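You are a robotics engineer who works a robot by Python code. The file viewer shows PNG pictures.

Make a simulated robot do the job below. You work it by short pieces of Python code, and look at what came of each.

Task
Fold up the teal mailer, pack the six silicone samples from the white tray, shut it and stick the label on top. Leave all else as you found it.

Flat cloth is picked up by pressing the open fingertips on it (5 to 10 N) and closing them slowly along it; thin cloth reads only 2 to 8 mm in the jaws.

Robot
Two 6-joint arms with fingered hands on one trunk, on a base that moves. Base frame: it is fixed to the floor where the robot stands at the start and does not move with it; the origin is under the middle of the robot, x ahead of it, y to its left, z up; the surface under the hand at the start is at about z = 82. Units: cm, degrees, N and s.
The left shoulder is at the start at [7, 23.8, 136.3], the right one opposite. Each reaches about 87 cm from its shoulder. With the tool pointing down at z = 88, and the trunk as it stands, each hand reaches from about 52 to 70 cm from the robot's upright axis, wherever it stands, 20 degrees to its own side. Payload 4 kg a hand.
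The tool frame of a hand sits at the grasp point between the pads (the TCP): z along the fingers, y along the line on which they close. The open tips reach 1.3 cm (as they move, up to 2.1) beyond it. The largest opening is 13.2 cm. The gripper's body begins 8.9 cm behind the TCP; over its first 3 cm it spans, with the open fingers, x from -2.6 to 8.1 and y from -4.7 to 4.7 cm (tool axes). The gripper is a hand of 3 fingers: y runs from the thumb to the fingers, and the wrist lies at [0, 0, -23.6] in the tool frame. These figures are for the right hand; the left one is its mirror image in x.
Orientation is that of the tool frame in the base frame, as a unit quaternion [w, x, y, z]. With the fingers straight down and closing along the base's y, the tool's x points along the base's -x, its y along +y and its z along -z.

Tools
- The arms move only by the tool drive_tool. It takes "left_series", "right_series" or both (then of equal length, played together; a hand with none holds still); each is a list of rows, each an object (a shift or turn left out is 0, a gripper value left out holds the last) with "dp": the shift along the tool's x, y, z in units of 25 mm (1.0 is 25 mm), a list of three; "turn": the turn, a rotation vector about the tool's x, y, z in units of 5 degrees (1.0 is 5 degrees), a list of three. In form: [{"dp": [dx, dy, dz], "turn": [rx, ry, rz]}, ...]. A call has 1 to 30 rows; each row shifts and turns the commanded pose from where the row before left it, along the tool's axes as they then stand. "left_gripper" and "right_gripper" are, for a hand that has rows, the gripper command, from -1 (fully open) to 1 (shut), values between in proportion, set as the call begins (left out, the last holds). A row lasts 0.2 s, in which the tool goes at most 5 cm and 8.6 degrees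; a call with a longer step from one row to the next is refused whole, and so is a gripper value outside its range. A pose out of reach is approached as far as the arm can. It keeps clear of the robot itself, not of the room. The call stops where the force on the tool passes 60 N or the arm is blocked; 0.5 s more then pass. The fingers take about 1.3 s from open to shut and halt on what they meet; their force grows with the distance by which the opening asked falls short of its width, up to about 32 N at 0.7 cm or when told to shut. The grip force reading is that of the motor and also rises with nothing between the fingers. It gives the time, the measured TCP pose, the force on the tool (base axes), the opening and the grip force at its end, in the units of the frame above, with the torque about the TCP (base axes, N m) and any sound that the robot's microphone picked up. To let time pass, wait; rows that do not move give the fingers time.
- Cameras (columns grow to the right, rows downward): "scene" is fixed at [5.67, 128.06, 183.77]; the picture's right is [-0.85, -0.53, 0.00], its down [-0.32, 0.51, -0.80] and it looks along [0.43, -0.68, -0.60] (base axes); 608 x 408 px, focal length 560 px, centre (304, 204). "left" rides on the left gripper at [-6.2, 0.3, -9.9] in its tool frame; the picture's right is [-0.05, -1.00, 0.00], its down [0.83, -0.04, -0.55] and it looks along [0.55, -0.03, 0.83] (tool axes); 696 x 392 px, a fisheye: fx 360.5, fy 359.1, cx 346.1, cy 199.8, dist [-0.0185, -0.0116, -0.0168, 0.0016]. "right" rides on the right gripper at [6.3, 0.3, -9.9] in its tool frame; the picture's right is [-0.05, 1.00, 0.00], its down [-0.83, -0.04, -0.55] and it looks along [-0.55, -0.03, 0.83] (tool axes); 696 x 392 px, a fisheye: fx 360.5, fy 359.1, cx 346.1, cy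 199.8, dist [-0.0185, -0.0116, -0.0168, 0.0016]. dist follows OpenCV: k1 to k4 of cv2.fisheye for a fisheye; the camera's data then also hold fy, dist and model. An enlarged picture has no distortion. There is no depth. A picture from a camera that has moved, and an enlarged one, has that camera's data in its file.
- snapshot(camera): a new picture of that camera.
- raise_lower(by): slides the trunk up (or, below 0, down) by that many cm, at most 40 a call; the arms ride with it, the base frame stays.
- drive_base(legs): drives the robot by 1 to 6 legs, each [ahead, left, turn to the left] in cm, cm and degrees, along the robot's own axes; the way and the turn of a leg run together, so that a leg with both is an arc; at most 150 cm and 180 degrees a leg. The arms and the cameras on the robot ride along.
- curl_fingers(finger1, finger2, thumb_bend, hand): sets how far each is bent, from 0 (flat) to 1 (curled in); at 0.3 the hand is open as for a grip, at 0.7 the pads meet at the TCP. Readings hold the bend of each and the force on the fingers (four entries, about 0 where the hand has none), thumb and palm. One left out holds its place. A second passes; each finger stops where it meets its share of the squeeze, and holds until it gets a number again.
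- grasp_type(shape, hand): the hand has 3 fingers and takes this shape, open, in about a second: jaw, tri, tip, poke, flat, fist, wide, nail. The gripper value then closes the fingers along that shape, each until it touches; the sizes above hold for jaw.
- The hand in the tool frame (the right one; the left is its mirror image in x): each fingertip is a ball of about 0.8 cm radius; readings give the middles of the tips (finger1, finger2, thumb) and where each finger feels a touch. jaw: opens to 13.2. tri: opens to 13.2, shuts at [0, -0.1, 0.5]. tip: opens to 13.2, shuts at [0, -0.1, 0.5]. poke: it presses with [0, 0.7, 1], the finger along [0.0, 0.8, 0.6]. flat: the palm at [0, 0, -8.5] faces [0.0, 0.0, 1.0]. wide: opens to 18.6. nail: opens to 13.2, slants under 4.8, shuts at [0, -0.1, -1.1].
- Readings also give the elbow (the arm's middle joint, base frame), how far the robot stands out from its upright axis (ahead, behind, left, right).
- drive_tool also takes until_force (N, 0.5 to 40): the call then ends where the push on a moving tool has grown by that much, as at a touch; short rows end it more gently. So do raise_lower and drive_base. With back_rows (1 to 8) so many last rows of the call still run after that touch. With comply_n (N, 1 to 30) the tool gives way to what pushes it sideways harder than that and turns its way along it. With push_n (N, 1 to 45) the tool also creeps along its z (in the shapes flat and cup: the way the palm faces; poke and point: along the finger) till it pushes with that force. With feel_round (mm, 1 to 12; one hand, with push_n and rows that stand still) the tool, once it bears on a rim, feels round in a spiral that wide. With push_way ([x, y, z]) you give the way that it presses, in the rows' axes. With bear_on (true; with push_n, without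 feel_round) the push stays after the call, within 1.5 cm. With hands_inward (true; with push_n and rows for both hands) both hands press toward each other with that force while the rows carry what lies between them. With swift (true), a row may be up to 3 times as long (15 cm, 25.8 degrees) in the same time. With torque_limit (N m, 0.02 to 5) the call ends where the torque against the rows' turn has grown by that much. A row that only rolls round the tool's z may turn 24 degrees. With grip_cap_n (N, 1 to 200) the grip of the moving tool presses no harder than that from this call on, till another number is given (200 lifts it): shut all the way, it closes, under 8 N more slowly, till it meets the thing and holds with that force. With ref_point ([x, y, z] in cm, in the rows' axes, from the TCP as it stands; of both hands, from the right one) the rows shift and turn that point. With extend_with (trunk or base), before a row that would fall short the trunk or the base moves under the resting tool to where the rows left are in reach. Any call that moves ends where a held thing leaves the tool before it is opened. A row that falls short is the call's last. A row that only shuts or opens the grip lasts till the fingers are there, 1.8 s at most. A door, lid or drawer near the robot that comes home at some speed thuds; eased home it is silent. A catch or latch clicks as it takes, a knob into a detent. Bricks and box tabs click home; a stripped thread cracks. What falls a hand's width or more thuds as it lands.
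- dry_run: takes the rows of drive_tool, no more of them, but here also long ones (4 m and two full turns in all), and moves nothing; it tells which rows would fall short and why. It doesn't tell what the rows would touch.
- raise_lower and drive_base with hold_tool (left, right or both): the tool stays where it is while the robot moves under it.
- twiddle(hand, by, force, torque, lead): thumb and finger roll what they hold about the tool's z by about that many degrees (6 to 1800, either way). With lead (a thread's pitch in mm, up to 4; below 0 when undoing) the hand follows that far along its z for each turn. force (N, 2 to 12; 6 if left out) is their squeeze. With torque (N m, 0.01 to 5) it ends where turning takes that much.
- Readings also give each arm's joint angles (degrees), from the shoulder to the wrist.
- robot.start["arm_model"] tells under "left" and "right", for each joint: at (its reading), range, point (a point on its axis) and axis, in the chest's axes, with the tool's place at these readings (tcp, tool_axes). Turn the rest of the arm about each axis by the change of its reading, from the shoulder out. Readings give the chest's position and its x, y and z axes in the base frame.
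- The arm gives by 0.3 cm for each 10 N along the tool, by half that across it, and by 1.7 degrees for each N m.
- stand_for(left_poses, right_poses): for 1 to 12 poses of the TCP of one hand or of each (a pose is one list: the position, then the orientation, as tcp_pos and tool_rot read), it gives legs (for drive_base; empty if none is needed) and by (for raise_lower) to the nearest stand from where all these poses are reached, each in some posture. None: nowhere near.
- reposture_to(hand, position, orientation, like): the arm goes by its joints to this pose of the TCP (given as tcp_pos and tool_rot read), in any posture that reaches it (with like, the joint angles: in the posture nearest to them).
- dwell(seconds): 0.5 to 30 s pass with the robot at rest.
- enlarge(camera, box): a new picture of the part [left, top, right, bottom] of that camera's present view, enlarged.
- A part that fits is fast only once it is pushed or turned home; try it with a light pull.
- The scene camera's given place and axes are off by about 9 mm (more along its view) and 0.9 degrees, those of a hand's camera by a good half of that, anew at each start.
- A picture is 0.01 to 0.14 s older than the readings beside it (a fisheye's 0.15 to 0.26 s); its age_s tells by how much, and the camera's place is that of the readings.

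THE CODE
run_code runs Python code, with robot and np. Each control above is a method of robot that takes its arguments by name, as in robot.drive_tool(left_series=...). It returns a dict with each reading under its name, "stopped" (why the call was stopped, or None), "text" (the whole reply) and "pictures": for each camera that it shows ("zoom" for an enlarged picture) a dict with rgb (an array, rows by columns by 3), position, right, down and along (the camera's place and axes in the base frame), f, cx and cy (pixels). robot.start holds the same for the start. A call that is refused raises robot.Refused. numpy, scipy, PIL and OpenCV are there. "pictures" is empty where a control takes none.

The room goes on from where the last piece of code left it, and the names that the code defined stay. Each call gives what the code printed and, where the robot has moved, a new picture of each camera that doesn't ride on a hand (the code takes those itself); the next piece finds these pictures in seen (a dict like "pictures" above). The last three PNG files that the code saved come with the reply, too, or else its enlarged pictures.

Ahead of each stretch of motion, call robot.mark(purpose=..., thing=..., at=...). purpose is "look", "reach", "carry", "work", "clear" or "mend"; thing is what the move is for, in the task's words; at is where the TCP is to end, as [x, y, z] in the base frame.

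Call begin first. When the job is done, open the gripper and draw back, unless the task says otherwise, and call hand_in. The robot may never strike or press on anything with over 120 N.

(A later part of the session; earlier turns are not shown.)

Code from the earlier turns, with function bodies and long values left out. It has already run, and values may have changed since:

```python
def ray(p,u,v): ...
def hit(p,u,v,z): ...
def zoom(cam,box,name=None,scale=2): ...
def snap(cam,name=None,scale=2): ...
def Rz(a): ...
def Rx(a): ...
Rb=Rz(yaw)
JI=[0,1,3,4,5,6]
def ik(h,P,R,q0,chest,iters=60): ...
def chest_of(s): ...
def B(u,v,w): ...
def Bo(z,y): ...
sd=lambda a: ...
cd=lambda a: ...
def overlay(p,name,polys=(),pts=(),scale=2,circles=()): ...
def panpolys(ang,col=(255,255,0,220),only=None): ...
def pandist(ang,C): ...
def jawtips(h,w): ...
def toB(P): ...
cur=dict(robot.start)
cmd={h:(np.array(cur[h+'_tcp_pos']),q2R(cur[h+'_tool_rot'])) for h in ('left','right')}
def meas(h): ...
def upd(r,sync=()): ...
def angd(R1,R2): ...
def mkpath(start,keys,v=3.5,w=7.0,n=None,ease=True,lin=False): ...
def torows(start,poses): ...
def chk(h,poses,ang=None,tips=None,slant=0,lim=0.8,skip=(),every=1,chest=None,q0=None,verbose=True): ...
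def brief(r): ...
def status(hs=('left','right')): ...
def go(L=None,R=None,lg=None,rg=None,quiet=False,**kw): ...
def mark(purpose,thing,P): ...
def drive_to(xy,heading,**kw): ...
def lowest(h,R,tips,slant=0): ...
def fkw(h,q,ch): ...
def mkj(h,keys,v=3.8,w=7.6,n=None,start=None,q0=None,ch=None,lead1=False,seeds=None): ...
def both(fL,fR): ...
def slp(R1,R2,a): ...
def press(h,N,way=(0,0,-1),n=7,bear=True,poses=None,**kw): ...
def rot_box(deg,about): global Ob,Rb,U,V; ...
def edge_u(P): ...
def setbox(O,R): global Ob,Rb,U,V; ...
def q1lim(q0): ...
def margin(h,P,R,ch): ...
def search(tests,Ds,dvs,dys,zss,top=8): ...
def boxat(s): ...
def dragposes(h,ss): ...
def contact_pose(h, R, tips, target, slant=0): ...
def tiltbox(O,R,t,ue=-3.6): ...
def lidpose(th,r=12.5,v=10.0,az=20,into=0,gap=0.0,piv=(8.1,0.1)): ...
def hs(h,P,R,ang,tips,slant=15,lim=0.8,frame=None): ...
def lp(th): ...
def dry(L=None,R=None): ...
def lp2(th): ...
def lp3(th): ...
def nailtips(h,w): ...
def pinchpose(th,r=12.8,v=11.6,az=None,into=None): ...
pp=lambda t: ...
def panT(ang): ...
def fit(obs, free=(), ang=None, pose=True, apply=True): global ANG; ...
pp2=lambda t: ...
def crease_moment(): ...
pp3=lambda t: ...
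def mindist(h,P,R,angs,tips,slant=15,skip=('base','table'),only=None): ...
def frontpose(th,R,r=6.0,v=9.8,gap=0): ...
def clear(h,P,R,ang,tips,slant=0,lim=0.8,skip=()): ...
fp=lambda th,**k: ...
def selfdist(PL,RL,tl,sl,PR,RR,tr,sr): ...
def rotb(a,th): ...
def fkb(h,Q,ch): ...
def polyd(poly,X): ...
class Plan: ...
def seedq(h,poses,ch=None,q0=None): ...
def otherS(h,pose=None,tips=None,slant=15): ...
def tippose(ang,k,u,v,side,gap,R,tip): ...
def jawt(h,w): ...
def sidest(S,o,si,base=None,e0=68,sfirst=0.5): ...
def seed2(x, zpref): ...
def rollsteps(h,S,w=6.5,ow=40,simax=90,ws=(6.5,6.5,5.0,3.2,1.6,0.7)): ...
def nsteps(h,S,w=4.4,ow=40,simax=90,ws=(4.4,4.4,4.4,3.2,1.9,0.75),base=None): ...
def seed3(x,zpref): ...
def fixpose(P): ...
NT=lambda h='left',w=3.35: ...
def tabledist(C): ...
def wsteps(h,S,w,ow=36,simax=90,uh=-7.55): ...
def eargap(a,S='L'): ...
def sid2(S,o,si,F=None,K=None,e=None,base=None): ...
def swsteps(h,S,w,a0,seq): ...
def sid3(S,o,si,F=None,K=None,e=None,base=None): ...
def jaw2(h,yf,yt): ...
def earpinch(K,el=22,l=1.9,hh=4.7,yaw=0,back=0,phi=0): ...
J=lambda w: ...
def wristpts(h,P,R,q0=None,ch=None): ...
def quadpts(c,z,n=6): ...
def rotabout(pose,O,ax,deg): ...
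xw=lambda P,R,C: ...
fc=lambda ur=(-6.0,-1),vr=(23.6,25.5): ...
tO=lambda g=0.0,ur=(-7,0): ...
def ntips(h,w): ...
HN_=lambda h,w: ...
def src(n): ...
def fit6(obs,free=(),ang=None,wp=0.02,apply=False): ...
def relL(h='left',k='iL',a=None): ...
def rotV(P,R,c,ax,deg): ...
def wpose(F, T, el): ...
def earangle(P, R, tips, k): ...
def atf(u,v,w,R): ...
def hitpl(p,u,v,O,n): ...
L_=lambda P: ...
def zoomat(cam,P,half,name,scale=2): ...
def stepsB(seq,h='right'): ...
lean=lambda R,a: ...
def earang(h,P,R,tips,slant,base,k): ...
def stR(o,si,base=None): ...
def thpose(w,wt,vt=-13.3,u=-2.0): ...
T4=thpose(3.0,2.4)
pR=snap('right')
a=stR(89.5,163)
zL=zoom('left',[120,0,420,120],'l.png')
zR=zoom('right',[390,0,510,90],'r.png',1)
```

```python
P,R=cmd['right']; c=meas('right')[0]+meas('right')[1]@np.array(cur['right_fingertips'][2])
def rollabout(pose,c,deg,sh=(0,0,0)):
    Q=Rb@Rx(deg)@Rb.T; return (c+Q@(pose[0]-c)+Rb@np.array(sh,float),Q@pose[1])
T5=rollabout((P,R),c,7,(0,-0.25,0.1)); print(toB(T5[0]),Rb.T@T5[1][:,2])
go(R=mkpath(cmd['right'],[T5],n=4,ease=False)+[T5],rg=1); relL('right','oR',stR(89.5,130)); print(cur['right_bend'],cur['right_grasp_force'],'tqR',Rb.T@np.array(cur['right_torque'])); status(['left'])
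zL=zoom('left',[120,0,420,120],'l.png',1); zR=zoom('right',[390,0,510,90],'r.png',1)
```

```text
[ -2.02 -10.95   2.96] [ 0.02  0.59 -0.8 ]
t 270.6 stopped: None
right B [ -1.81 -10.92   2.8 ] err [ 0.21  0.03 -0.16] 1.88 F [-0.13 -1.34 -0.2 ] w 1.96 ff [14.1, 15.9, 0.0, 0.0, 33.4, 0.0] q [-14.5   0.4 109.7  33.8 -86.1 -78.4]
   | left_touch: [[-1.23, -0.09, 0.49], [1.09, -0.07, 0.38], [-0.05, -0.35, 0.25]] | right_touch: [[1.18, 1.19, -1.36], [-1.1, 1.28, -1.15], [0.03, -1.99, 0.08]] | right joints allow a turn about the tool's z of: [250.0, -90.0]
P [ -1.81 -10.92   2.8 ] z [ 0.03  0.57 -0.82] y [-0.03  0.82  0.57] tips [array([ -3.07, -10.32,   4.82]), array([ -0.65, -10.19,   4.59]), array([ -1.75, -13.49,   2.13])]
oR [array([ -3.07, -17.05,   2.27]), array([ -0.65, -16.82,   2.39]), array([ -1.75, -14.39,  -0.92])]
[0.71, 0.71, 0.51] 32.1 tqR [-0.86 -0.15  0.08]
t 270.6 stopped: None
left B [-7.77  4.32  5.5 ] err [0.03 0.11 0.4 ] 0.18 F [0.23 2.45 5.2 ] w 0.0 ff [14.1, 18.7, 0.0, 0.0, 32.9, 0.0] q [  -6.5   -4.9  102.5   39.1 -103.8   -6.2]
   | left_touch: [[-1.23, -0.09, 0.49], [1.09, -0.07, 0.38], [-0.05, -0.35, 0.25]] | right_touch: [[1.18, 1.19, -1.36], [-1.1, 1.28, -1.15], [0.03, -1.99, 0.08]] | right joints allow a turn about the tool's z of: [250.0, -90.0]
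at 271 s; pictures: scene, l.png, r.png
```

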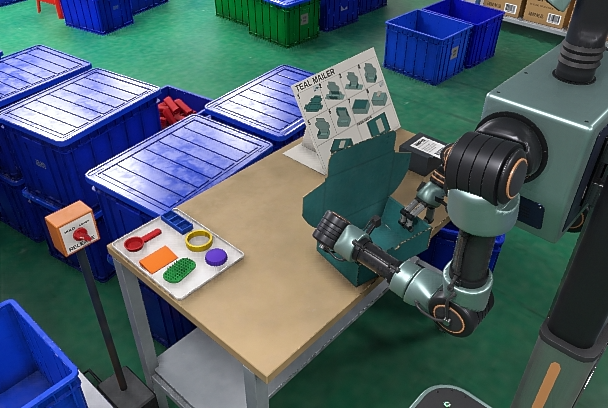

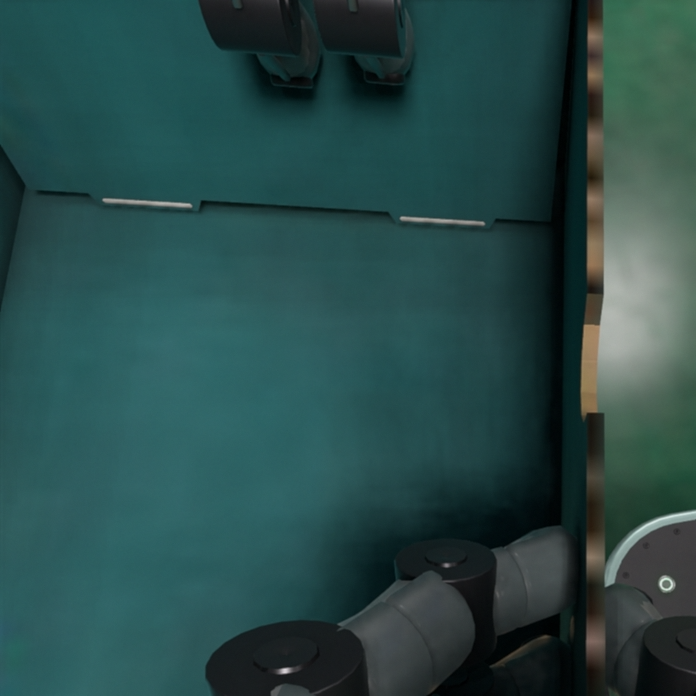

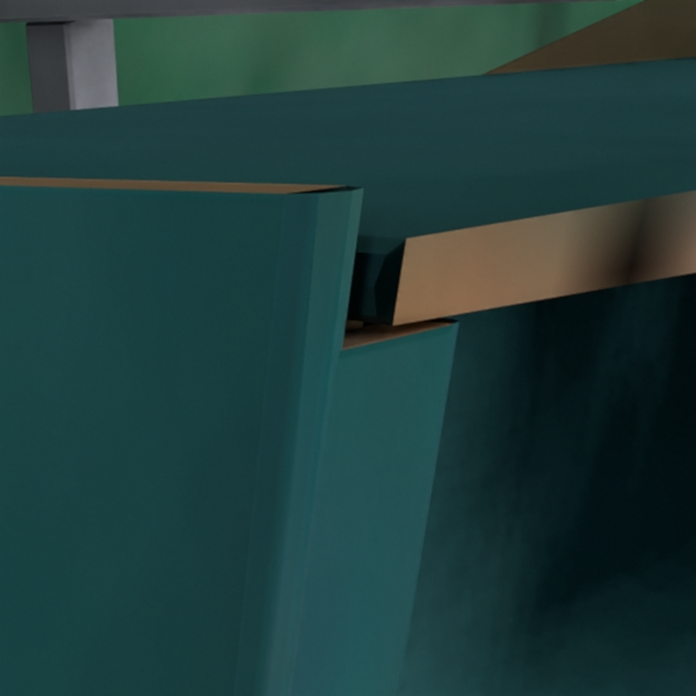

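```python
ch=chest_of(cur)
for D in (0,8,14,20):
  for dy in (0,2,4):
    c2=(ch[0]+ch[1]@np.array([-D,dy,0]),ch[1])
    qL,e,m=ik('left',*cmd['left'],cur['left_joint angles'],c2,150)
    out=[]
    for t in (10,16,22,26):
        R_=Bo((0,sd(t),-cd(t)),(0,cd(t),sd(t)))
        qR,e2,m2=ik('right',B(-2.5,-11.0,1.0),R_,cur['right_joint angles'],c2,150); out.append((t,round(qR[1]-q1lim(qR[0]),1),round(e2,1)))
    print(D,dy,'L',qL[JI].round(0),round(qL[1]-q1lim(qL[0]),1),out)
```

```text
0 0 L [  -6.   -5.  101.   39. -103.   -6.] 2.1 [(10, np.float64(-13.6), np.float64(0.0)), (16, np.float64(-8.4), np.float64(0.0)), (22, np.float64(-3.1), np.float64(0.0)), (26, np.float64(0.4), np.float64(0.0))]
0 2 L [  -6.   -9.  101.   35. -104.   -7.] -1.9 [(10, np.float64(-9.3), np.float64(0.0)), (16, np.float64(-3.9), np.float64(0.0)), (22, np.float64(1.5), np.float64(0.0)), (26, np.float64(4.9), np.float64(0.0))]
0 4 L [  -6.  -13.  100.   31. -103.   -8.] -5.7 [(10, np.float64(-4.8), np.float64(0.0)), (16, np.float64(0.7), np.float64(0.0)), (22, np.float64(6.1), np.float64(0.0)), (26, np.float64(9.4), np.float64(0.0))]
8 0 L [   9.   -4.   85.   40. -101.   -7.] 3.8 [(10, np.float64(-8.5), np.float64(0.0)), (16, np.float64(-4.6), np.float64(0.0)), (22, np.float64(-0.7), np.float64(0.0)), (26, np.float64(1.9), np.float64(0.0))]
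8 2 L [   9.   -7.   84.   37. -101.   -7.] 0.8 [(10, np.float64(-5.2), np.float64(0.0)), (16, np.float64(-1.2), np.float64(0.0)), (22, np.float64(2.8), np.float64(0.0)), (26, np.float64(5.4), np.float64(0.0))]
8 4 L [   9.  -10.   84.   34. -100.   -7.] -2.1 [(10, np.float64(-1.8), np.float64(0.0)), (16, np.float64(2.3), np.float64(0.0)), (22, np.float64(6.3), np.float64(0.0)), (26, np.float64(8.9), np.float64(0.0))]
14 0 L [ 20.  -3.  69.  41. -98.  -9.] 6.2 [(10, np.float64(-4.0), np.float64(0.0)), (16, np.float64(-1.0), np.float64(0.0)), (22, np.float64(2.0), np.float64(0.0)), (26, np.float64(4.0), np.float64(0.0))]
14 2 L [ 20.  -6.  69.  38. -97.  -8.] 3.8 [(10, np.float64(-1.3), np.float64(0.0)), (16, np.float64(1.7), np.float64(0.0)), (22, np.float64(4.8), np.float64(0.0)), (26, np.float64(6.8), np.float64(0.0))]
14 4 L [ 21.  -8.  68.  36. -96.  -8.] 1.4 [(10, np.float64(1.4), np.float64(0.0)), (16, np.float64(4.5), np.float64(0.0)), (22, np.float64(7.7), np.float64(0.0)), (26, np.float64(9.7), np.float64(0.0))]
20 0 L [ 35.  -3.  47.  41. -92. -14.] 8.9 [(10, np.float64(0.2), np.float64(0.0)), (16, np.float64(2.5), np.float64(0.0)), (22, np.float64(5.0), np.float64(0.0)), (26, np.float64(6.6), np.float64(0.0))]
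20 2 L [ 35.  -5.  46.  39. -90. -13.] 6.9 [(10, np.float64(2.3), np.float64(0.0)), (16, np.float64(4.8), np.float64(0.0)), (22, np.float64(7.3), np.float64(0.0)), (26, np.float64(8.9), np.float64(0.0))]
20 4 L [ 35.  -7.  45.  38. -89. -12.] 5.0 [(10, np.float64(4.6), np.float64(0.0)), (16, np.float64(7.1), np.float64(0.0)), (22, np.float64(9.6), np.float64(0.0)), (26, np.float64(11.2), np.float64(0.0))]
at 271 s; pictures: none, as the robot has not moved
```

```python
pL=snap('left'); ps=snap('scene')
x,y,hd=cur['robot x, y, heading']; Rr=Rz(hd); c=np.array([x,y,0])+Rr@np.array([-17,4,0])
rect=lambda c,z:[c+Rr@np.array([a,b,z]) for a,b in ((-25.3,-22),(23.5,-22),(23.5,22),(-25.3,22),(-25.3,-22))]
overlay(pL,'l.png',[(rect(c,0),(255,255,0,255)),(rect(np.array([x,y,0]),25),(255,0,0,255))]); overlay(ps,'s.png',[(rect(c,0),(255,255,0,255))])
for u,v in ((1130,190),(1060,20)): print(hit(pL,u/2,v/2,0))
print(c)
```

```text
[-51.59   6.16   0.  ]
[-60.12 -33.12   0.  ]
[-5.44 36.69  0.  ]
at 271 s; pictures: l.png, s.png
```

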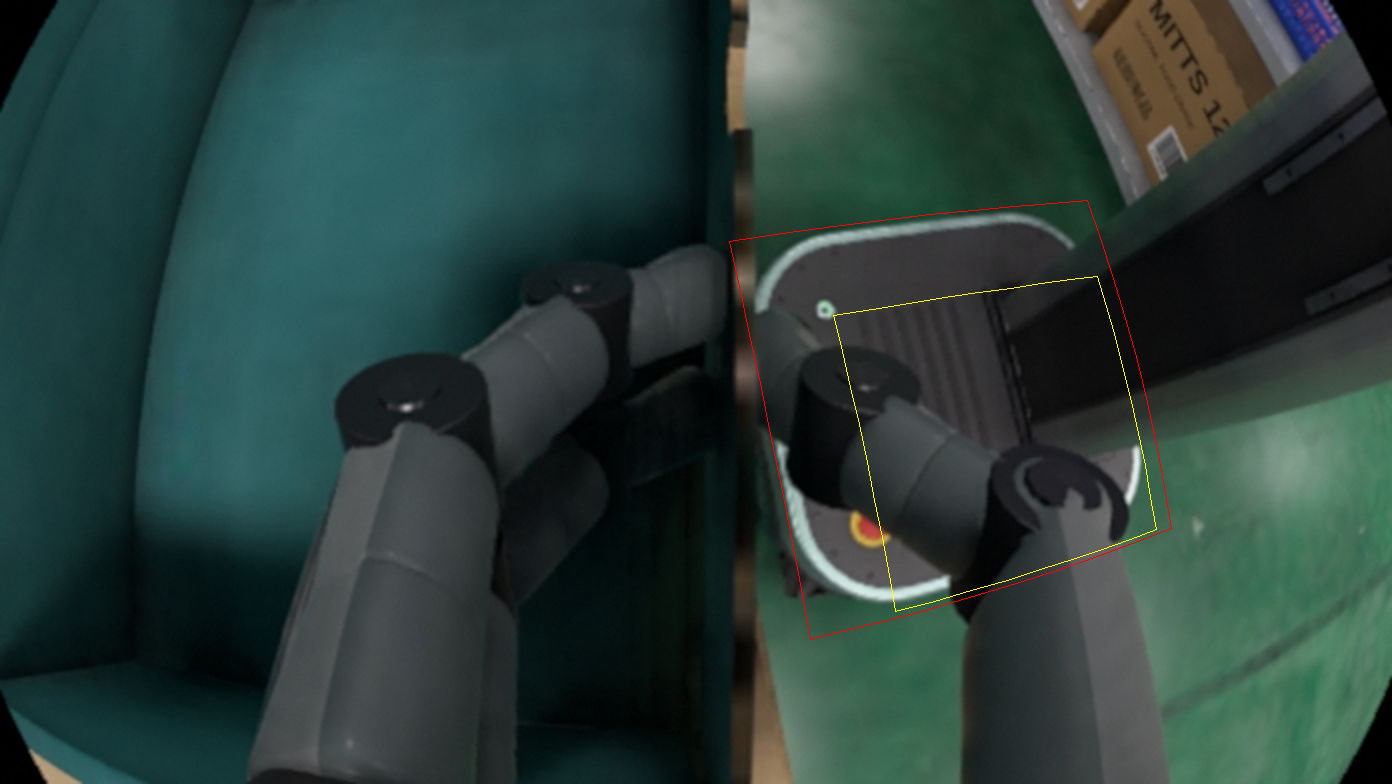

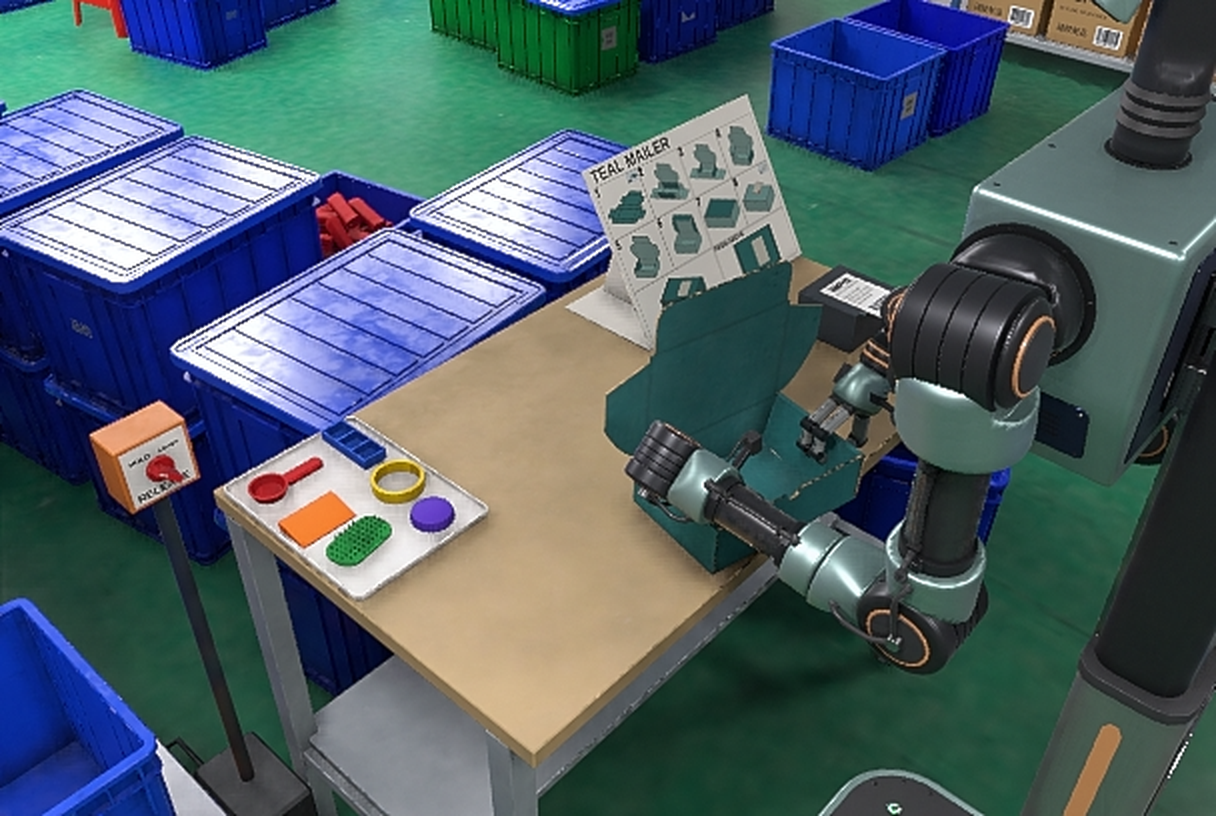

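```python
zz=zoom('left',[470,0,690,150],'l.png',1.5)
z2=zoom('scene',[458,0,608,100],'s.png',1.5)
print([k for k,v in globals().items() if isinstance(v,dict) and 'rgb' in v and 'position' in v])
```

```text
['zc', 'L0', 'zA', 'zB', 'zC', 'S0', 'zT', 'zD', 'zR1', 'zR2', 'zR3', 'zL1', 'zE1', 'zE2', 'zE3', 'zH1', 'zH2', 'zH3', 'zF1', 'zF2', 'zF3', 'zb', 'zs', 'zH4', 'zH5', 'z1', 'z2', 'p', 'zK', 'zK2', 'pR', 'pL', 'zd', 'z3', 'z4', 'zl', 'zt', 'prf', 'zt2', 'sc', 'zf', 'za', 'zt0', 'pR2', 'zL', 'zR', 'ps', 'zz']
at 271 s; pictures: l.png, s.png
```

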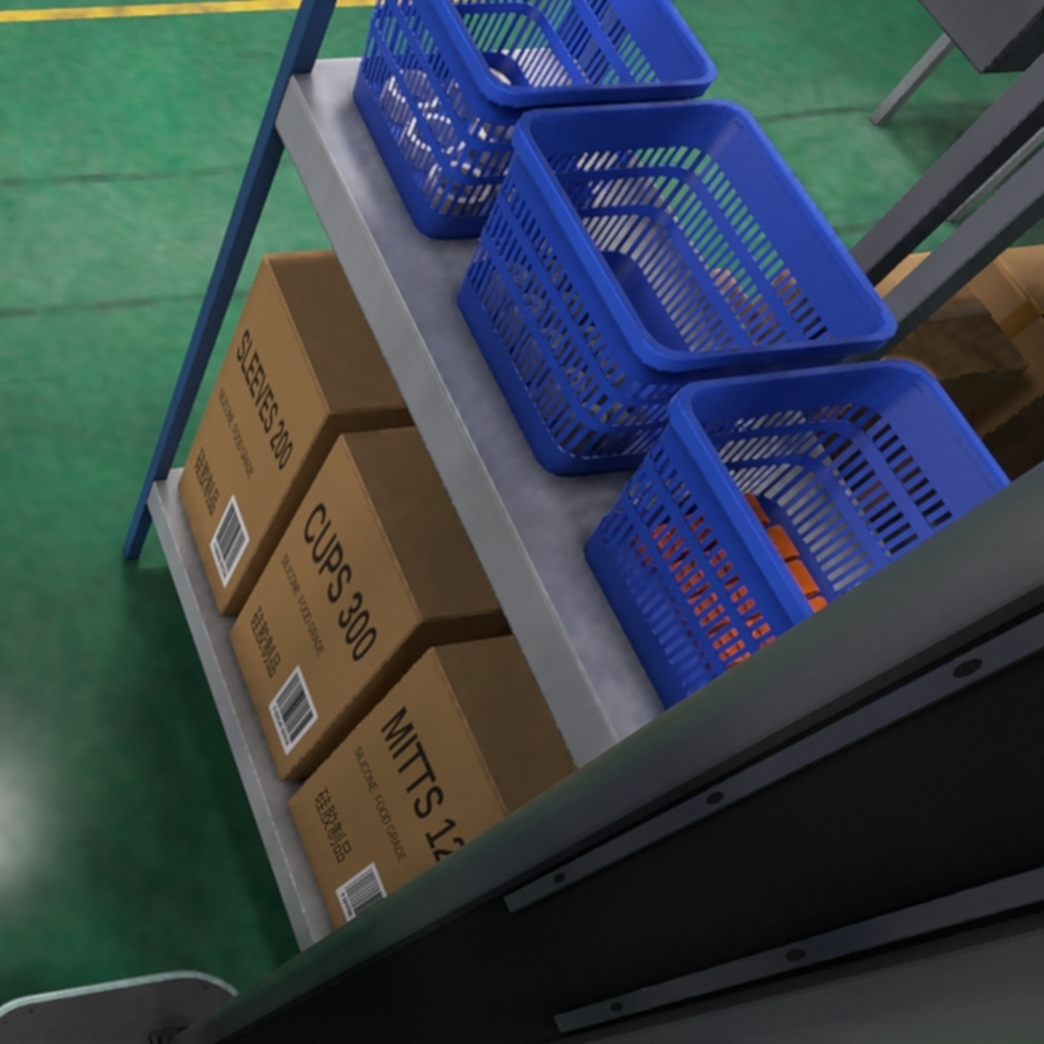

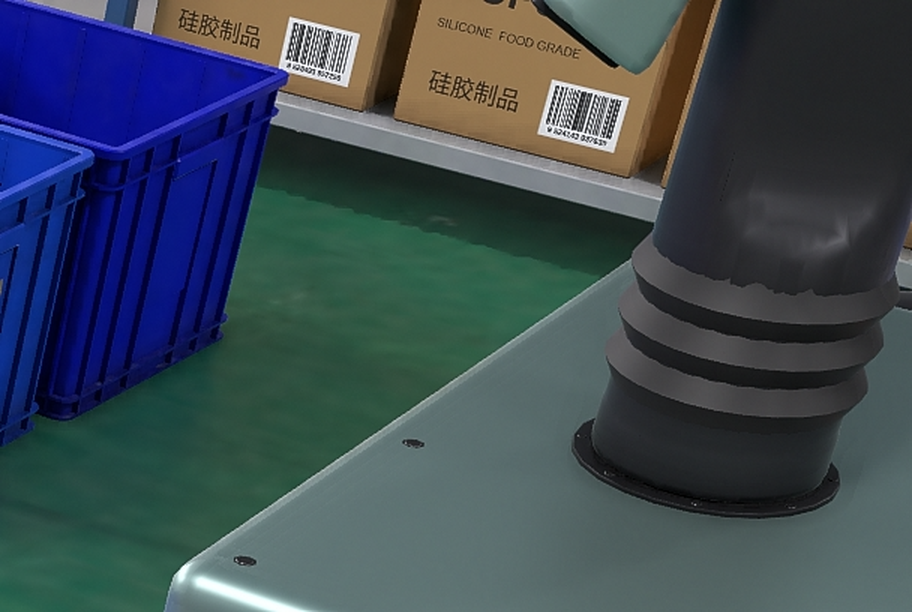

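```python
ft=hit(zz,128/1.5,558/1.5,0); print(ft)
d=ray(zz,148/1.5,508/1.5); t=np.linalg.norm(ft[:2]-zz['position'][:2])/np.linalg.norm(d[:2]); zb_=(zz['position']+d*t)[2]; print('lip z',zb_)
a=hit(zz,148/1.5,508/1.5,zb_); b=hit(zz,300/1.5,950/1.5,zb_)
for p_ in (a,b): print(p_,Rr.T@(p_-np.array([x,y,0])))
```

```text
[-56.14 -97.43   0.  ]
lip z 9.270454565711773
[-56.64 -97.02   9.27] [ -45.92 -136.23    9.27]
[-39.83  10.73   9.27] [-46.74 -27.18   9.27]
at 271 s; pictures: none, as the robot has not moved
```

```python
T6=thpose(3.0,2.25,vt=-13.35,u=-1.9)
mark('mend','teal mailer (right inner wall)',B(-2,-11.4,0.5))
go(R=[cmd['right']]+mkpath(cmd['right'],[T6],n=3,ease=False),rg=0.55); relL('right','oR',stR(89.5,130))
Lb=meas('left'); Rb_=meas('right'); cL=cmd['left']; cR=cmd['right']
r=upd(robot.drive_base(legs=[[-14,3.8,0]],hold_tool='both')); print(cur['robot x, y, heading'],r['stopped'])
status(); print(toB(Lb[0]),toB(Rb_[0])); relL('right','oR',stR(89.5,130))
pR=snap('right'); overlay(pR,'r.png',panpolys(stR(89.5,152),only=['oR','sR','iR','F','base'])); zL=zoom('left',[120,0,420,120],'l.png',1)
```

```text
t 272.7 stopped: None
right B [ -1.92 -10.66   2.57] err [0.   0.02 0.21] 0.55 F [-0.4   1.03  3.5 ] w 1.92 ff [0.9, 2.5, 0.0, 0.1, 1.3, 0.1] q [-13.4  -5.  110.3  23.4 -89.5 -78.9]
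   | left_touch: [[-1.2, 0.02, 0.45], [1.05, -0.11, 0.46], [-0.03, -0.34, 0.38]] | right_touch: [[1.22, 0.72, -1.33], [-1.09, 0.6, -1.2], [0.0, -2.17, -0.28]] | right joints allow a turn about the tool's z of: [250.0, -90.0]
P [ -1.92 -10.66   2.57] z [ 0.03  0.49 -0.87] y [-0.02  0.87  0.49] tips [array([ -3.18, -10.05,   4.22]), array([ -0.81, -10.17,   4.13]), array([ -1.77, -13.7 ,   2.34])]
oR [array([ -3.18, -16.45,   2.54]), array([ -0.81, -16.36,   2.41]), array([ -1.77, -14.6 ,  -1.13])]
[-2.54, 35.79, -8.7] None
t 276.0 stopped: None
left B [-7.87  4.43  5.27] err [-0.07  0.22  0.17] 0.14 F [-0.24 -1.59  2.7 ] w 0.0 ff [14.3, 17.2, 0.0, 0.1, 31.6, 0.0] q [ 19.8  -7.9  70.   36.1 -97.   -7.6]
right B [ -1.89 -10.43   2.62] err [0.03 0.25 0.26] 0.57 F [0.37 0.14 3.8 ] w 2.91 ff [2.1, 3.8, 0.0, 0.1, 4.5, 0.0] q [ 11.7   2.6  83.3  30.5 -87.3 -78.6]
   | left_touch: [[-1.26, -0.01, 0.51], [1.19, -0.1, 0.43], [-0.01, -0.4, 0.33]] | right_touch: [[1.28, 0.67, -1.16], [-1.1, 0.71, -1.11], [-0.15, -2.32, -0.15]]
[-7.87  4.36  5.39] [ -1.92 -10.66   2.57]
P [ -1.89 -10.43   2.62] z [ 0.03  0.48 -0.87] y [-0.02  0.87  0.48] tips [array([-3.21, -9.77,  4.07]), array([-0.73, -9.81,  4.13]), array([ -1.81, -13.41,   2.18])]
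oR [array([ -3.21, -16.29,   2.81]), array([ -0.73, -16.36,   2.78]), array([ -1.81, -14.44,  -0.84])]
at 276 s; pictures: scene, r.png, l.png
```

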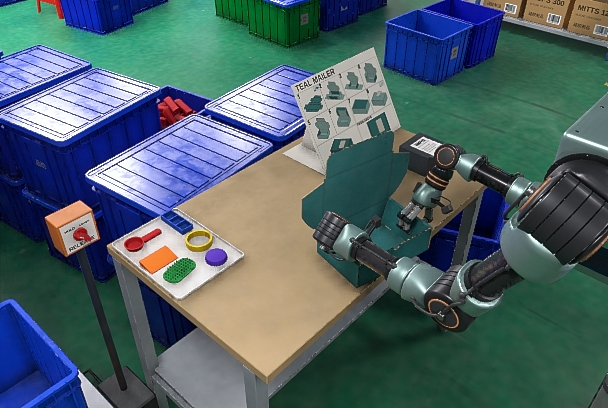

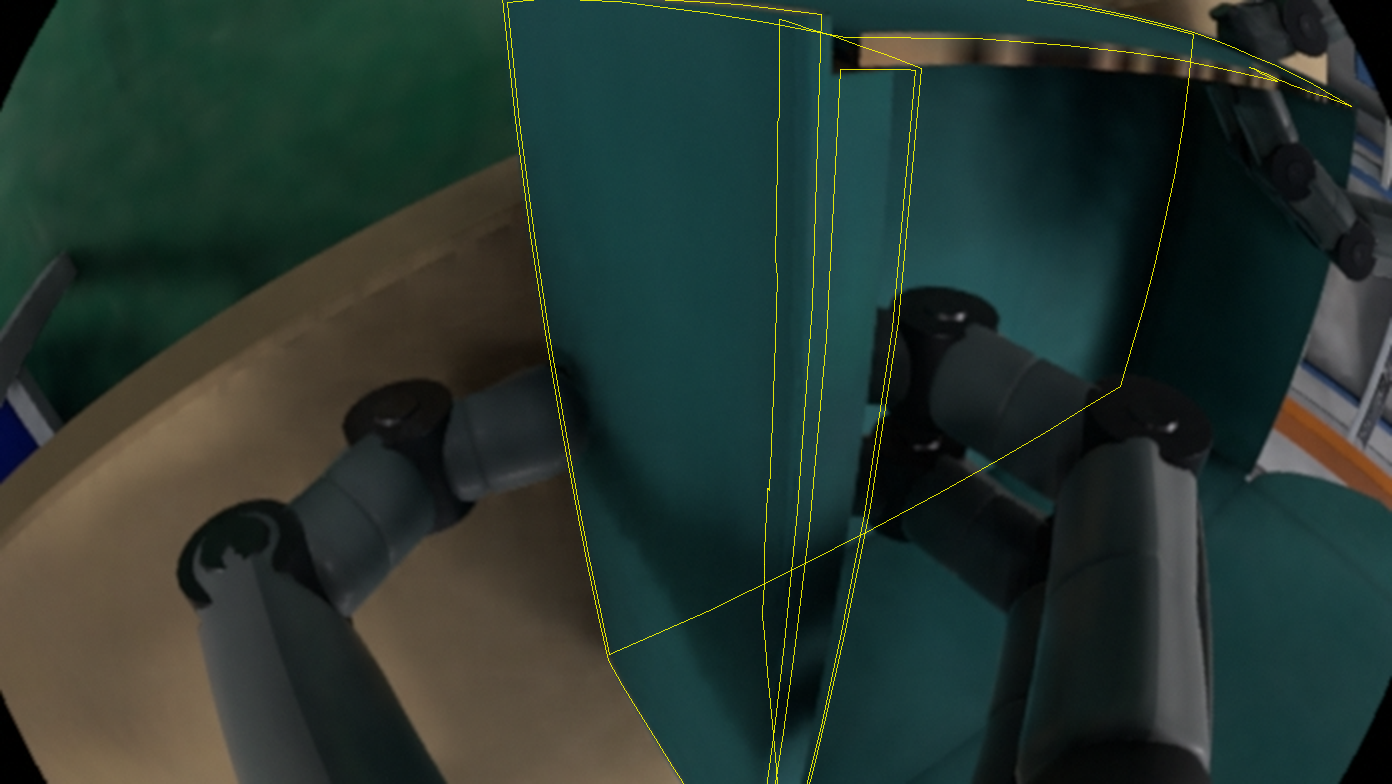

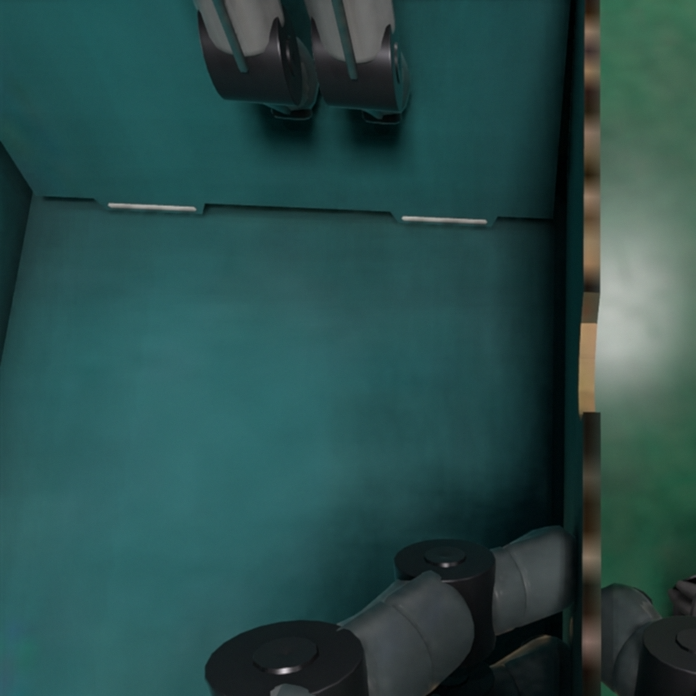

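```python
tt=np.array(cur['right_fingertips']); print(tt)
Rg=Bo((0.01,sd(11),-cd(11)),(-0.01,cd(11),sd(11)))
T7=(B(-1.6,-13.4,1.35)-Rg@tt[2],Rg); print(toB(T7[0]),[toB(T7[0]+Rg@t).round(2) for t in tt])
pl=mkpath(meas('right'),[T7],n=6)
chk('right',pl,stR(89.5,162),tt,72,lim=0.6)
print(dry(R=pl))
go(R=pl+[T7]); relL('right','oR',stR(89.5,130)); status(['left'])
zL=zoom('left',[120,0,420,120],'l.png',1); pR=snap('right'); overlay(pR,'r.png',panpolys(stR(89.5,162),only=['oR','sR','iR','F','base']))
```

```text
[[ 1.26  1.31 -0.98]
 [-1.22  1.25 -0.99]
 [-0.04 -2.82 -1.06]]
[ -1.66 -10.43   0.85] [array([-2.94, -9.34,  2.04]), array([-0.46, -9.38,  2.07]), array([ -1.6 , -13.4 ,   1.35])]
r 0 [ -1.9 -10.4   2.4] q [ 13.   1.  82.  27. -88. -78.]   {'eFR': ('thtip', 0.23), 'oR': ('thtip', -0.04), 'iR': ('f2tip', -0.16), 'table': ('thDIP', 0.52)}
r 1 [ -1.8 -10.4   2.1] q [ 13.  -0.  82.  22. -89. -78.]   {'eFR': ('thtip', 0.24), 'oR': ('thtip', -0.03), 'iR': ('f2tip', -0.2), 'table': ('thDIP', 0.52)}
r 2 [ -1.8 -10.4   1.7] q [ 14.  -3.  81.  16. -90. -77.]   {'eFR': ('thtip', 0.25), 'oR': ('thtip', -0.02), 'iR': ('f2tip', -0.25), 'table': ('thDIP', 0.52)}
r 3 [ -1.7 -10.4   1.3] q [ 15.  -5.  80.  10. -91. -77.]   {'eFR': ('thtip', 0.24), 'oR': ('thtip', -0.03), 'iR': ('f2tip', -0.31), 'table': ('thDIP', 0.53)}
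r 4 [ -1.7 -10.4   1. ] q [ 16.  -6.  79.   6. -91. -77.]   {'eFR': ('thtip', 0.22), 'oR': ('thtip', -0.05), 'iR': ('f2tip', -0.36), 'table': ('thtip', 0.52)}
r 5 [ -1.7 -10.4   0.8] q [ 16.  -7.  78.   4. -91. -76.]   {'eFR': ('thtip', 0.21), 'oR': ('thtip', -0.06), 'iR': ('f2tip', -0.39), 'table': ('thtip', 0.45)}
right min margin 15.9
True
t 277.6 stopped: None
right B [ -1.5  -10.2    1.51] err [0.16 0.23 0.66] 0.86 F [-1.35 -0.95  9.8 ] w 1.59 ff [1.5, 5.6, 0.0, 0.0, 5.8, 0.0] q [ 15.5  -7.7  80.4   2.5 -92.2 -76.6]
   | left_touch: [[-1.23, -0.03, 0.49], [1.12, -0.06, 0.37], [-0.05, -0.35, 0.33]] | right_touch: [[1.21, 0.49, -0.91], [-1.08, 0.45, -0.6], [-0.02, -2.09, -1.09]] | right joints allow a turn about the tool's z of: [240.0, -90.0]
P [ -1.5  -10.2    1.51] z [ 0.02  0.18 -0.98] y [-0.01  0.98  0.18] tips [array([-2.79, -9.41,  2.74]), array([-0.3 , -9.27,  2.77]), array([ -1.48, -13.07,   2.18])]
oR [array([ -2.79, -14.96,   3.16]), array([ -0.3 , -14.99,   3.3 ]), array([ -1.48, -14.43,  -0.51])]
t 277.6 stopped: None
left B [-7.85  4.41  5.36] err [-0.05  0.2   0.26] 0.19 F [ 1.5  -0.28  0.8 ] w 0.0 ff [14.8, 16.5, 0.0, 0.0, 30.5, 0.0] q [ 19.6  -7.9  70.3  36.  -97.   -7.4]
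   | left_touch: [[-1.23, -0.03, 0.49], [1.12, -0.06, 0.37], [-0.05, -0.35, 0.33]] | right_touch: [[1.21, 0.49, -0.91], [-1.08, 0.45, -0.6], [-0.02, -2.09, -1.09]] | right joints allow a turn about the tool's z of: [240.0, -90.0]
at 278 s; pictures: scene, l.png, r.png
```

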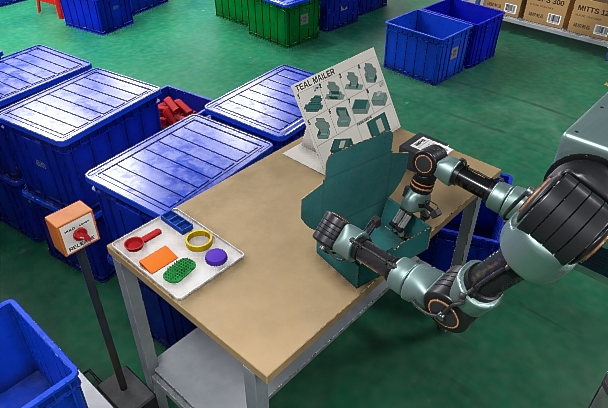

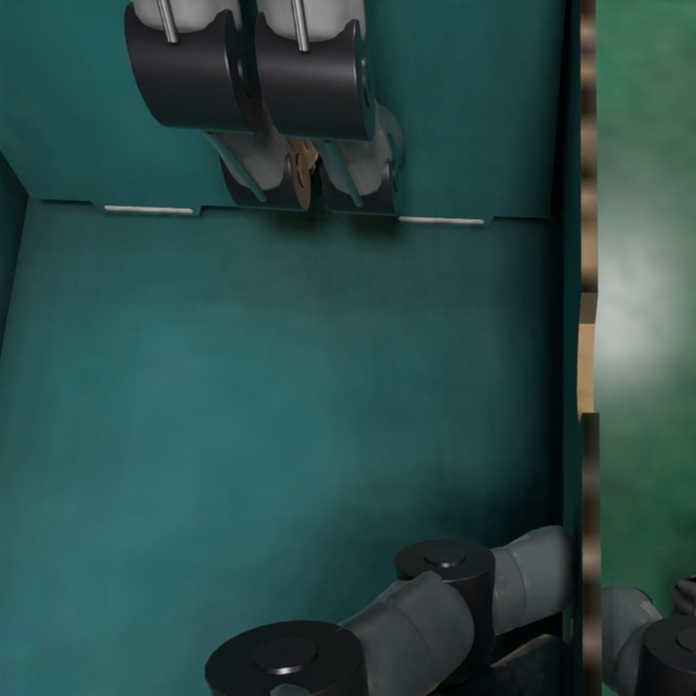

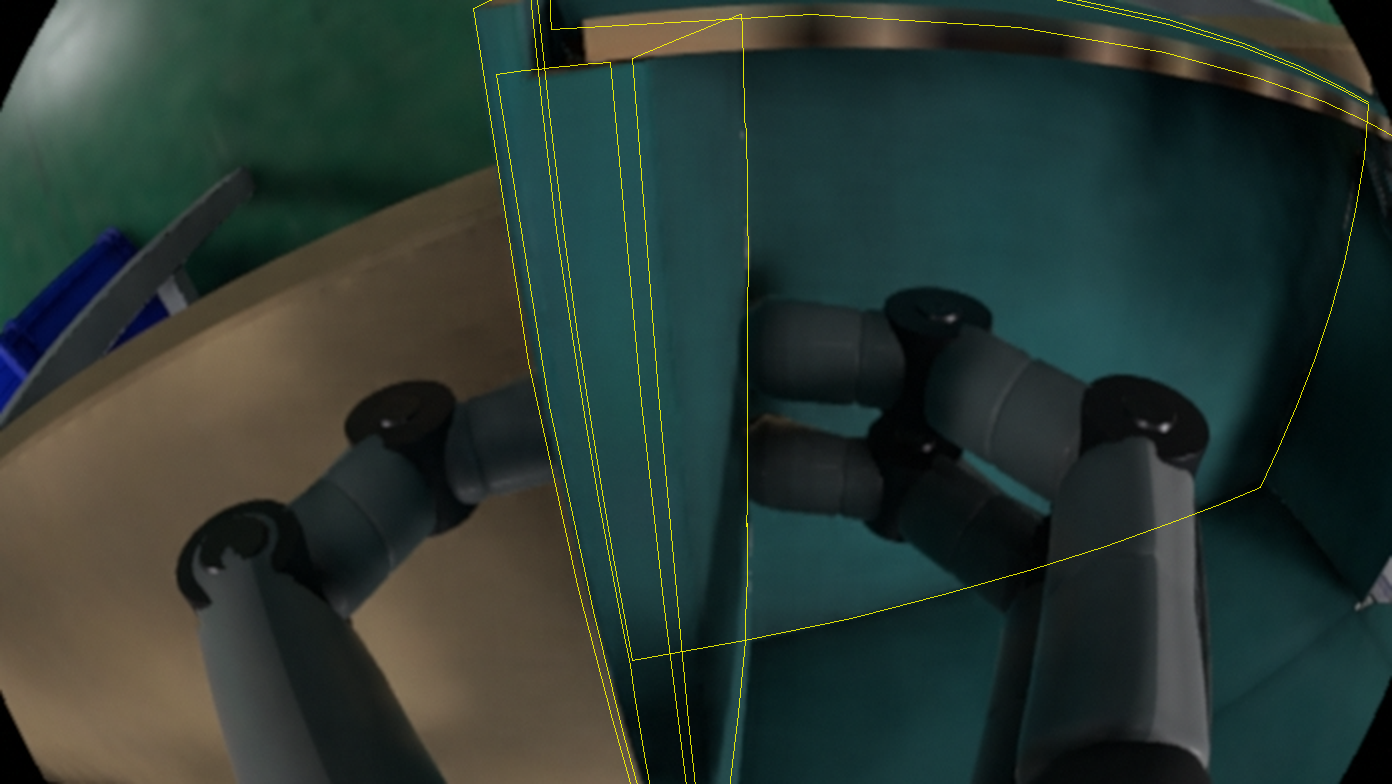

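```python
T8=(B(-1.6,-10.9,0.8),Rg)
go(R=[T7,T7]+mkpath(T7,[T8],n=2,ease=False)+[T8],rg=0.47); relL('right','oR',stR(89.5,130)); status(['left']); print(cur['right_fingertips'])
```

```text
t 280.6 stopped: None
right B [ -1.48 -10.69   1.05] err [0.12 0.21 0.25] 0.41 F [-0.04  2.88  2.3 ] w 2.05 ff [1.5, 2.9, 0.1, 0.0, 0.8, 0.1] q [ 15.5  -6.9  79.8   3.5 -92.  -76.7]
   | left_touch: [[-1.24, -0.06, 0.47], [1.08, -0.13, 0.37], [0.05, -0.43, 0.36]] | right_touch: [[1.21, 0.88, -0.99], [-1.07, 0.93, -0.89], [0.1, -1.79, -1.32]] | right joints allow a turn about the tool's z of: [240.0, -90.0]
P [ -1.48 -10.69   1.05] z [ 0.01  0.18 -0.98] y [-0.01  0.98  0.18] tips [array([-2.69, -9.28,  2.46]), array([-0.29, -9.41,  2.26]), array([ -1.56, -13.51,   2.09])]
oR [array([ -2.69, -14.68,   3.29]), array([ -0.29, -14.49,   3.16]), array([ -1.56, -14.35,  -0.95])]
t 280.6 stopped: None
left B [-7.8   4.44  5.36] err [-0.    0.23  0.26] 0.09 F [ 0.62 -1.05  0.7 ] w 0.0 ff [14.5, 16.6, 0.0, 0.0, 30.5, 0.1] q [ 19.5  -8.   70.5  36.  -97.1  -7.4]
   | left_touch: [[-1.24, -0.06, 0.47], [1.08, -0.13, 0.37], [0.05, -0.43, 0.36]] | right_touch: [[1.21, 0.88, -0.99], [-1.07, 0.93, -0.89], [0.1, -1.79, -1.32]] | right joints allow a turn about the tool's z of: [240.0, -90.0]
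[[1.17, 1.66, -1.14], [-1.22, 1.47, -0.94], [0.09, -2.58, -1.55]]
at 281 s; pictures: scene
```

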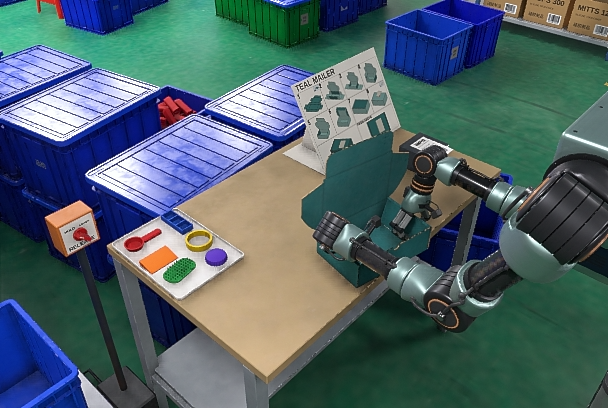

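```python
T9=(B(-1.6,-11.8,0.95),Rg)
mark('work','teal mailer (right inner wall)',T9[0])
go(R=mkpath(T8,[T9],n=5,ease=False)+[T9],rg=1,until_force=14); relL('right','oR',stR(89.5,130)); status(['left']); print(cur['right_fingertips'],cur['right_grasp_force'])
zL=zoom('left',[120,0,420,120],'l.png',1); pR=snap('right'); overlay(pR,'r.png',panpolys(stR(89.5,178),only=['oR','sR','iR','F','base']))
```

```text
t 282.3 stopped: None
right B [ -1.38 -11.63   1.16] err [0.22 0.17 0.21] 0.75 F [-0.27  0.97  0.8 ] w 0.16 ff [12.7, 14.1, 0.1, 0.1, 26.8, 0.0] q [ 15.2  -5.9  80.5   4.2 -92.5 -77. ]
   | left_touch: [[-1.22, -0.04, 0.49], [1.09, -0.11, 0.4], [-0.06, -0.36, 0.31]] | right_touch: [[1.13, 0.16, -1.13], [-1.19, 0.17, -1.11], [0.32, -0.86, -0.5]] | right joints allow a turn about the tool's z of: [240.0, -90.0]
P [ -1.38 -11.63   1.16] z [ 0.01  0.18 -0.98] y [-0.01  0.98  0.18] tips [array([ -2.65, -11.1 ,   2.28]), array([ -0.15, -11.17,   2.29]), array([ -1.37, -13.22,   2.18])]
oR [array([ -2.65, -14.51,   1.47]), array([ -0.15, -14.53,   1.39]), array([ -1.37, -14.44,  -0.65])]
t 282.3 stopped: None
left B [-7.78  4.46  5.36] err [0.02 0.25 0.26] 0.14 F [ 1.34 -0.13  2.8 ] w 0.0 ff [14.7, 16.7, 0.0, 0.1, 31.2, 0.1] q [ 19.5  -8.   70.4  36.  -97.1  -7.4]
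   | left_touch: [[-1.22, -0.04, 0.49], [1.09, -0.11, 0.4], [-0.06, -0.36, 0.31]] | right_touch: [[1.13, 0.16, -1.13], [-1.19, 0.17, -1.11], [0.32, -0.86, -0.5]] | right joints allow a turn about the tool's z of: [240.0, -90.0]
[[1.25, 0.74, -1.02], [-1.25, 0.63, -1.01], [0.0, -1.38, -1.29]] 31.5
at 282 s; pictures: scene, l.png, r.png
```

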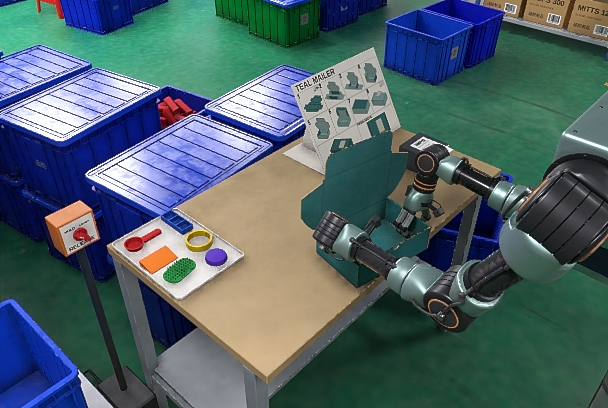

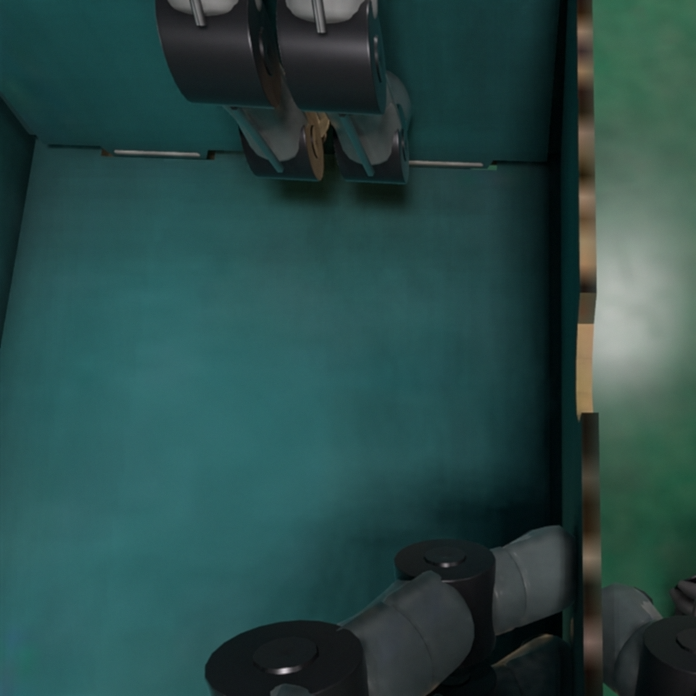

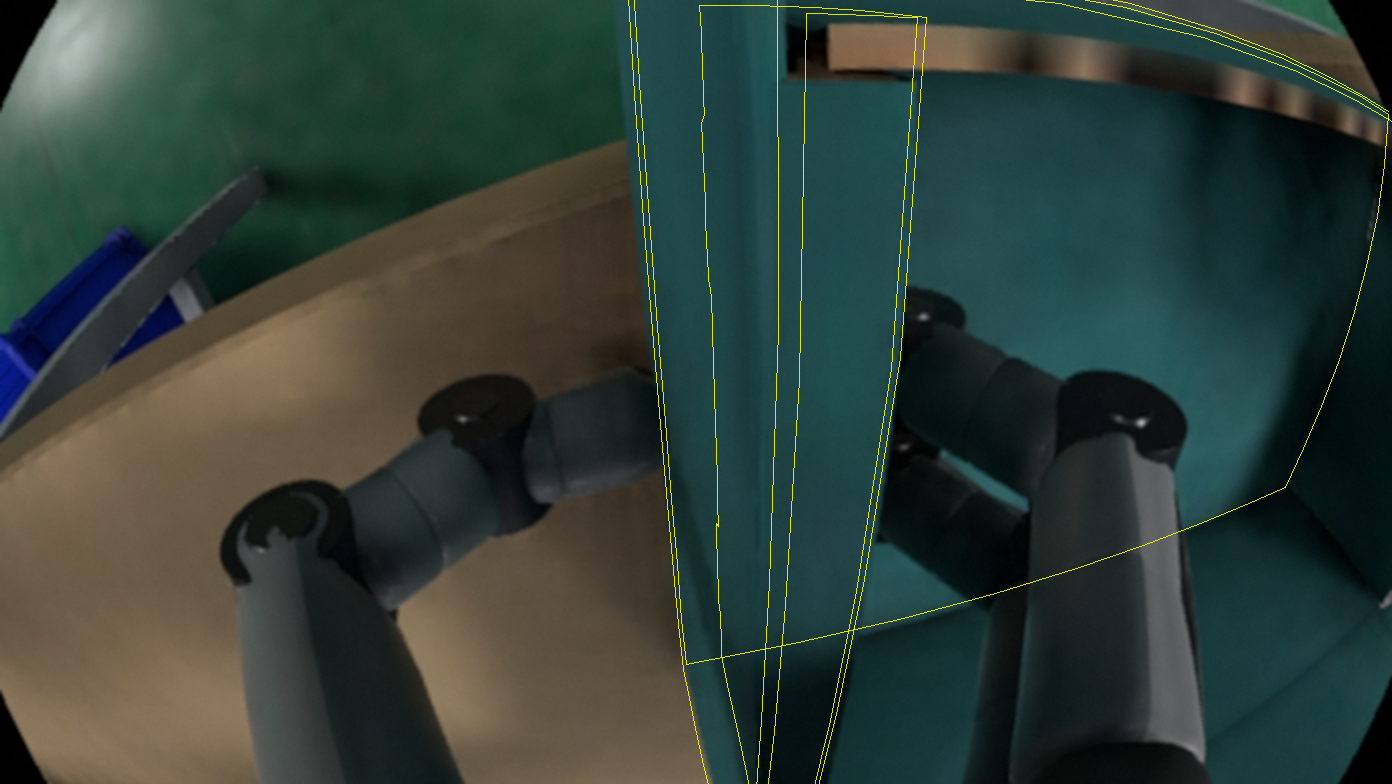

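```python
T10=(B(-1.5,-11.75,0.25),Rg)
go(R=[T9,T9]+mkpath(T9,[T10],n=4,ease=False)+[T10],rg=1,grip_cap_n=4); relL('right','oR',stR(89.5,130)); status(['left']); print(cur['right_fingertips'],cur['right_grasp_force'])
zL=zoom('left',[120,0,420,120],'l.png',1); pR=snap('right','r.png')
```

```text
t 283.8 stopped: None
right B [ -1.5  -11.6    0.72] err [-0.    0.15  0.47] 0.45 F [-2.86 -1.21  8.  ] w 0.52 ff [2.9, 4.4, 0.0, 0.1, 8.0, 0.0] q [ 15.5  -5.6  79.5   4.7 -91.7 -77. ]
   | left_touch: [[-1.2, -0.03, 0.47], [1.08, -0.12, 0.38], [-0.01, -0.33, 0.31]] | right_touch: [[1.13, 0.28, -1.14], [-1.19, 0.31, -1.11], [0.34, -0.73, -0.68]] | right joints allow a turn about the tool's z of: [250.0, -90.0] | heard: click, click
P [ -1.5  -11.6    0.72] z [ 0.02  0.19 -0.98] y [-0.01  0.98  0.19] tips [array([ -2.72, -10.95,   1.87]), array([ -0.28, -11.02,   1.92]), array([ -1.51, -13.23,   1.77])]
oR [array([ -2.72, -14.11,   1.62]), array([ -0.28, -14.15,   1.55]), array([ -1.51, -14.02,  -0.67])]
t 283.8 stopped: None
left B [-7.79  4.45  5.35] err [0.01 0.25 0.25] 0.14 F [1.59 0.61 2.1 ] w 0.0 ff [15.4, 17.8, 0.0, 0.0, 31.3, 0.0] q [ 19.7  -8.   70.1  36.  -96.9  -7.5]
   | left_touch: [[-1.2, -0.03, 0.47], [1.08, -0.12, 0.38], [-0.01, -0.33, 0.31]] | right_touch: [[1.13, 0.28, -1.14], [-1.19, 0.31, -1.11], [0.34, -0.73, -0.68]] | right joints allow a turn about the tool's z of: [250.0, -90.0] | heard: click, click
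[[1.19, 0.87, -1.03], [-1.25, 0.78, -1.05], [0.0, -1.41, -1.33]] 4.0
at 284 s; pictures: scene, l.png, r.png
```

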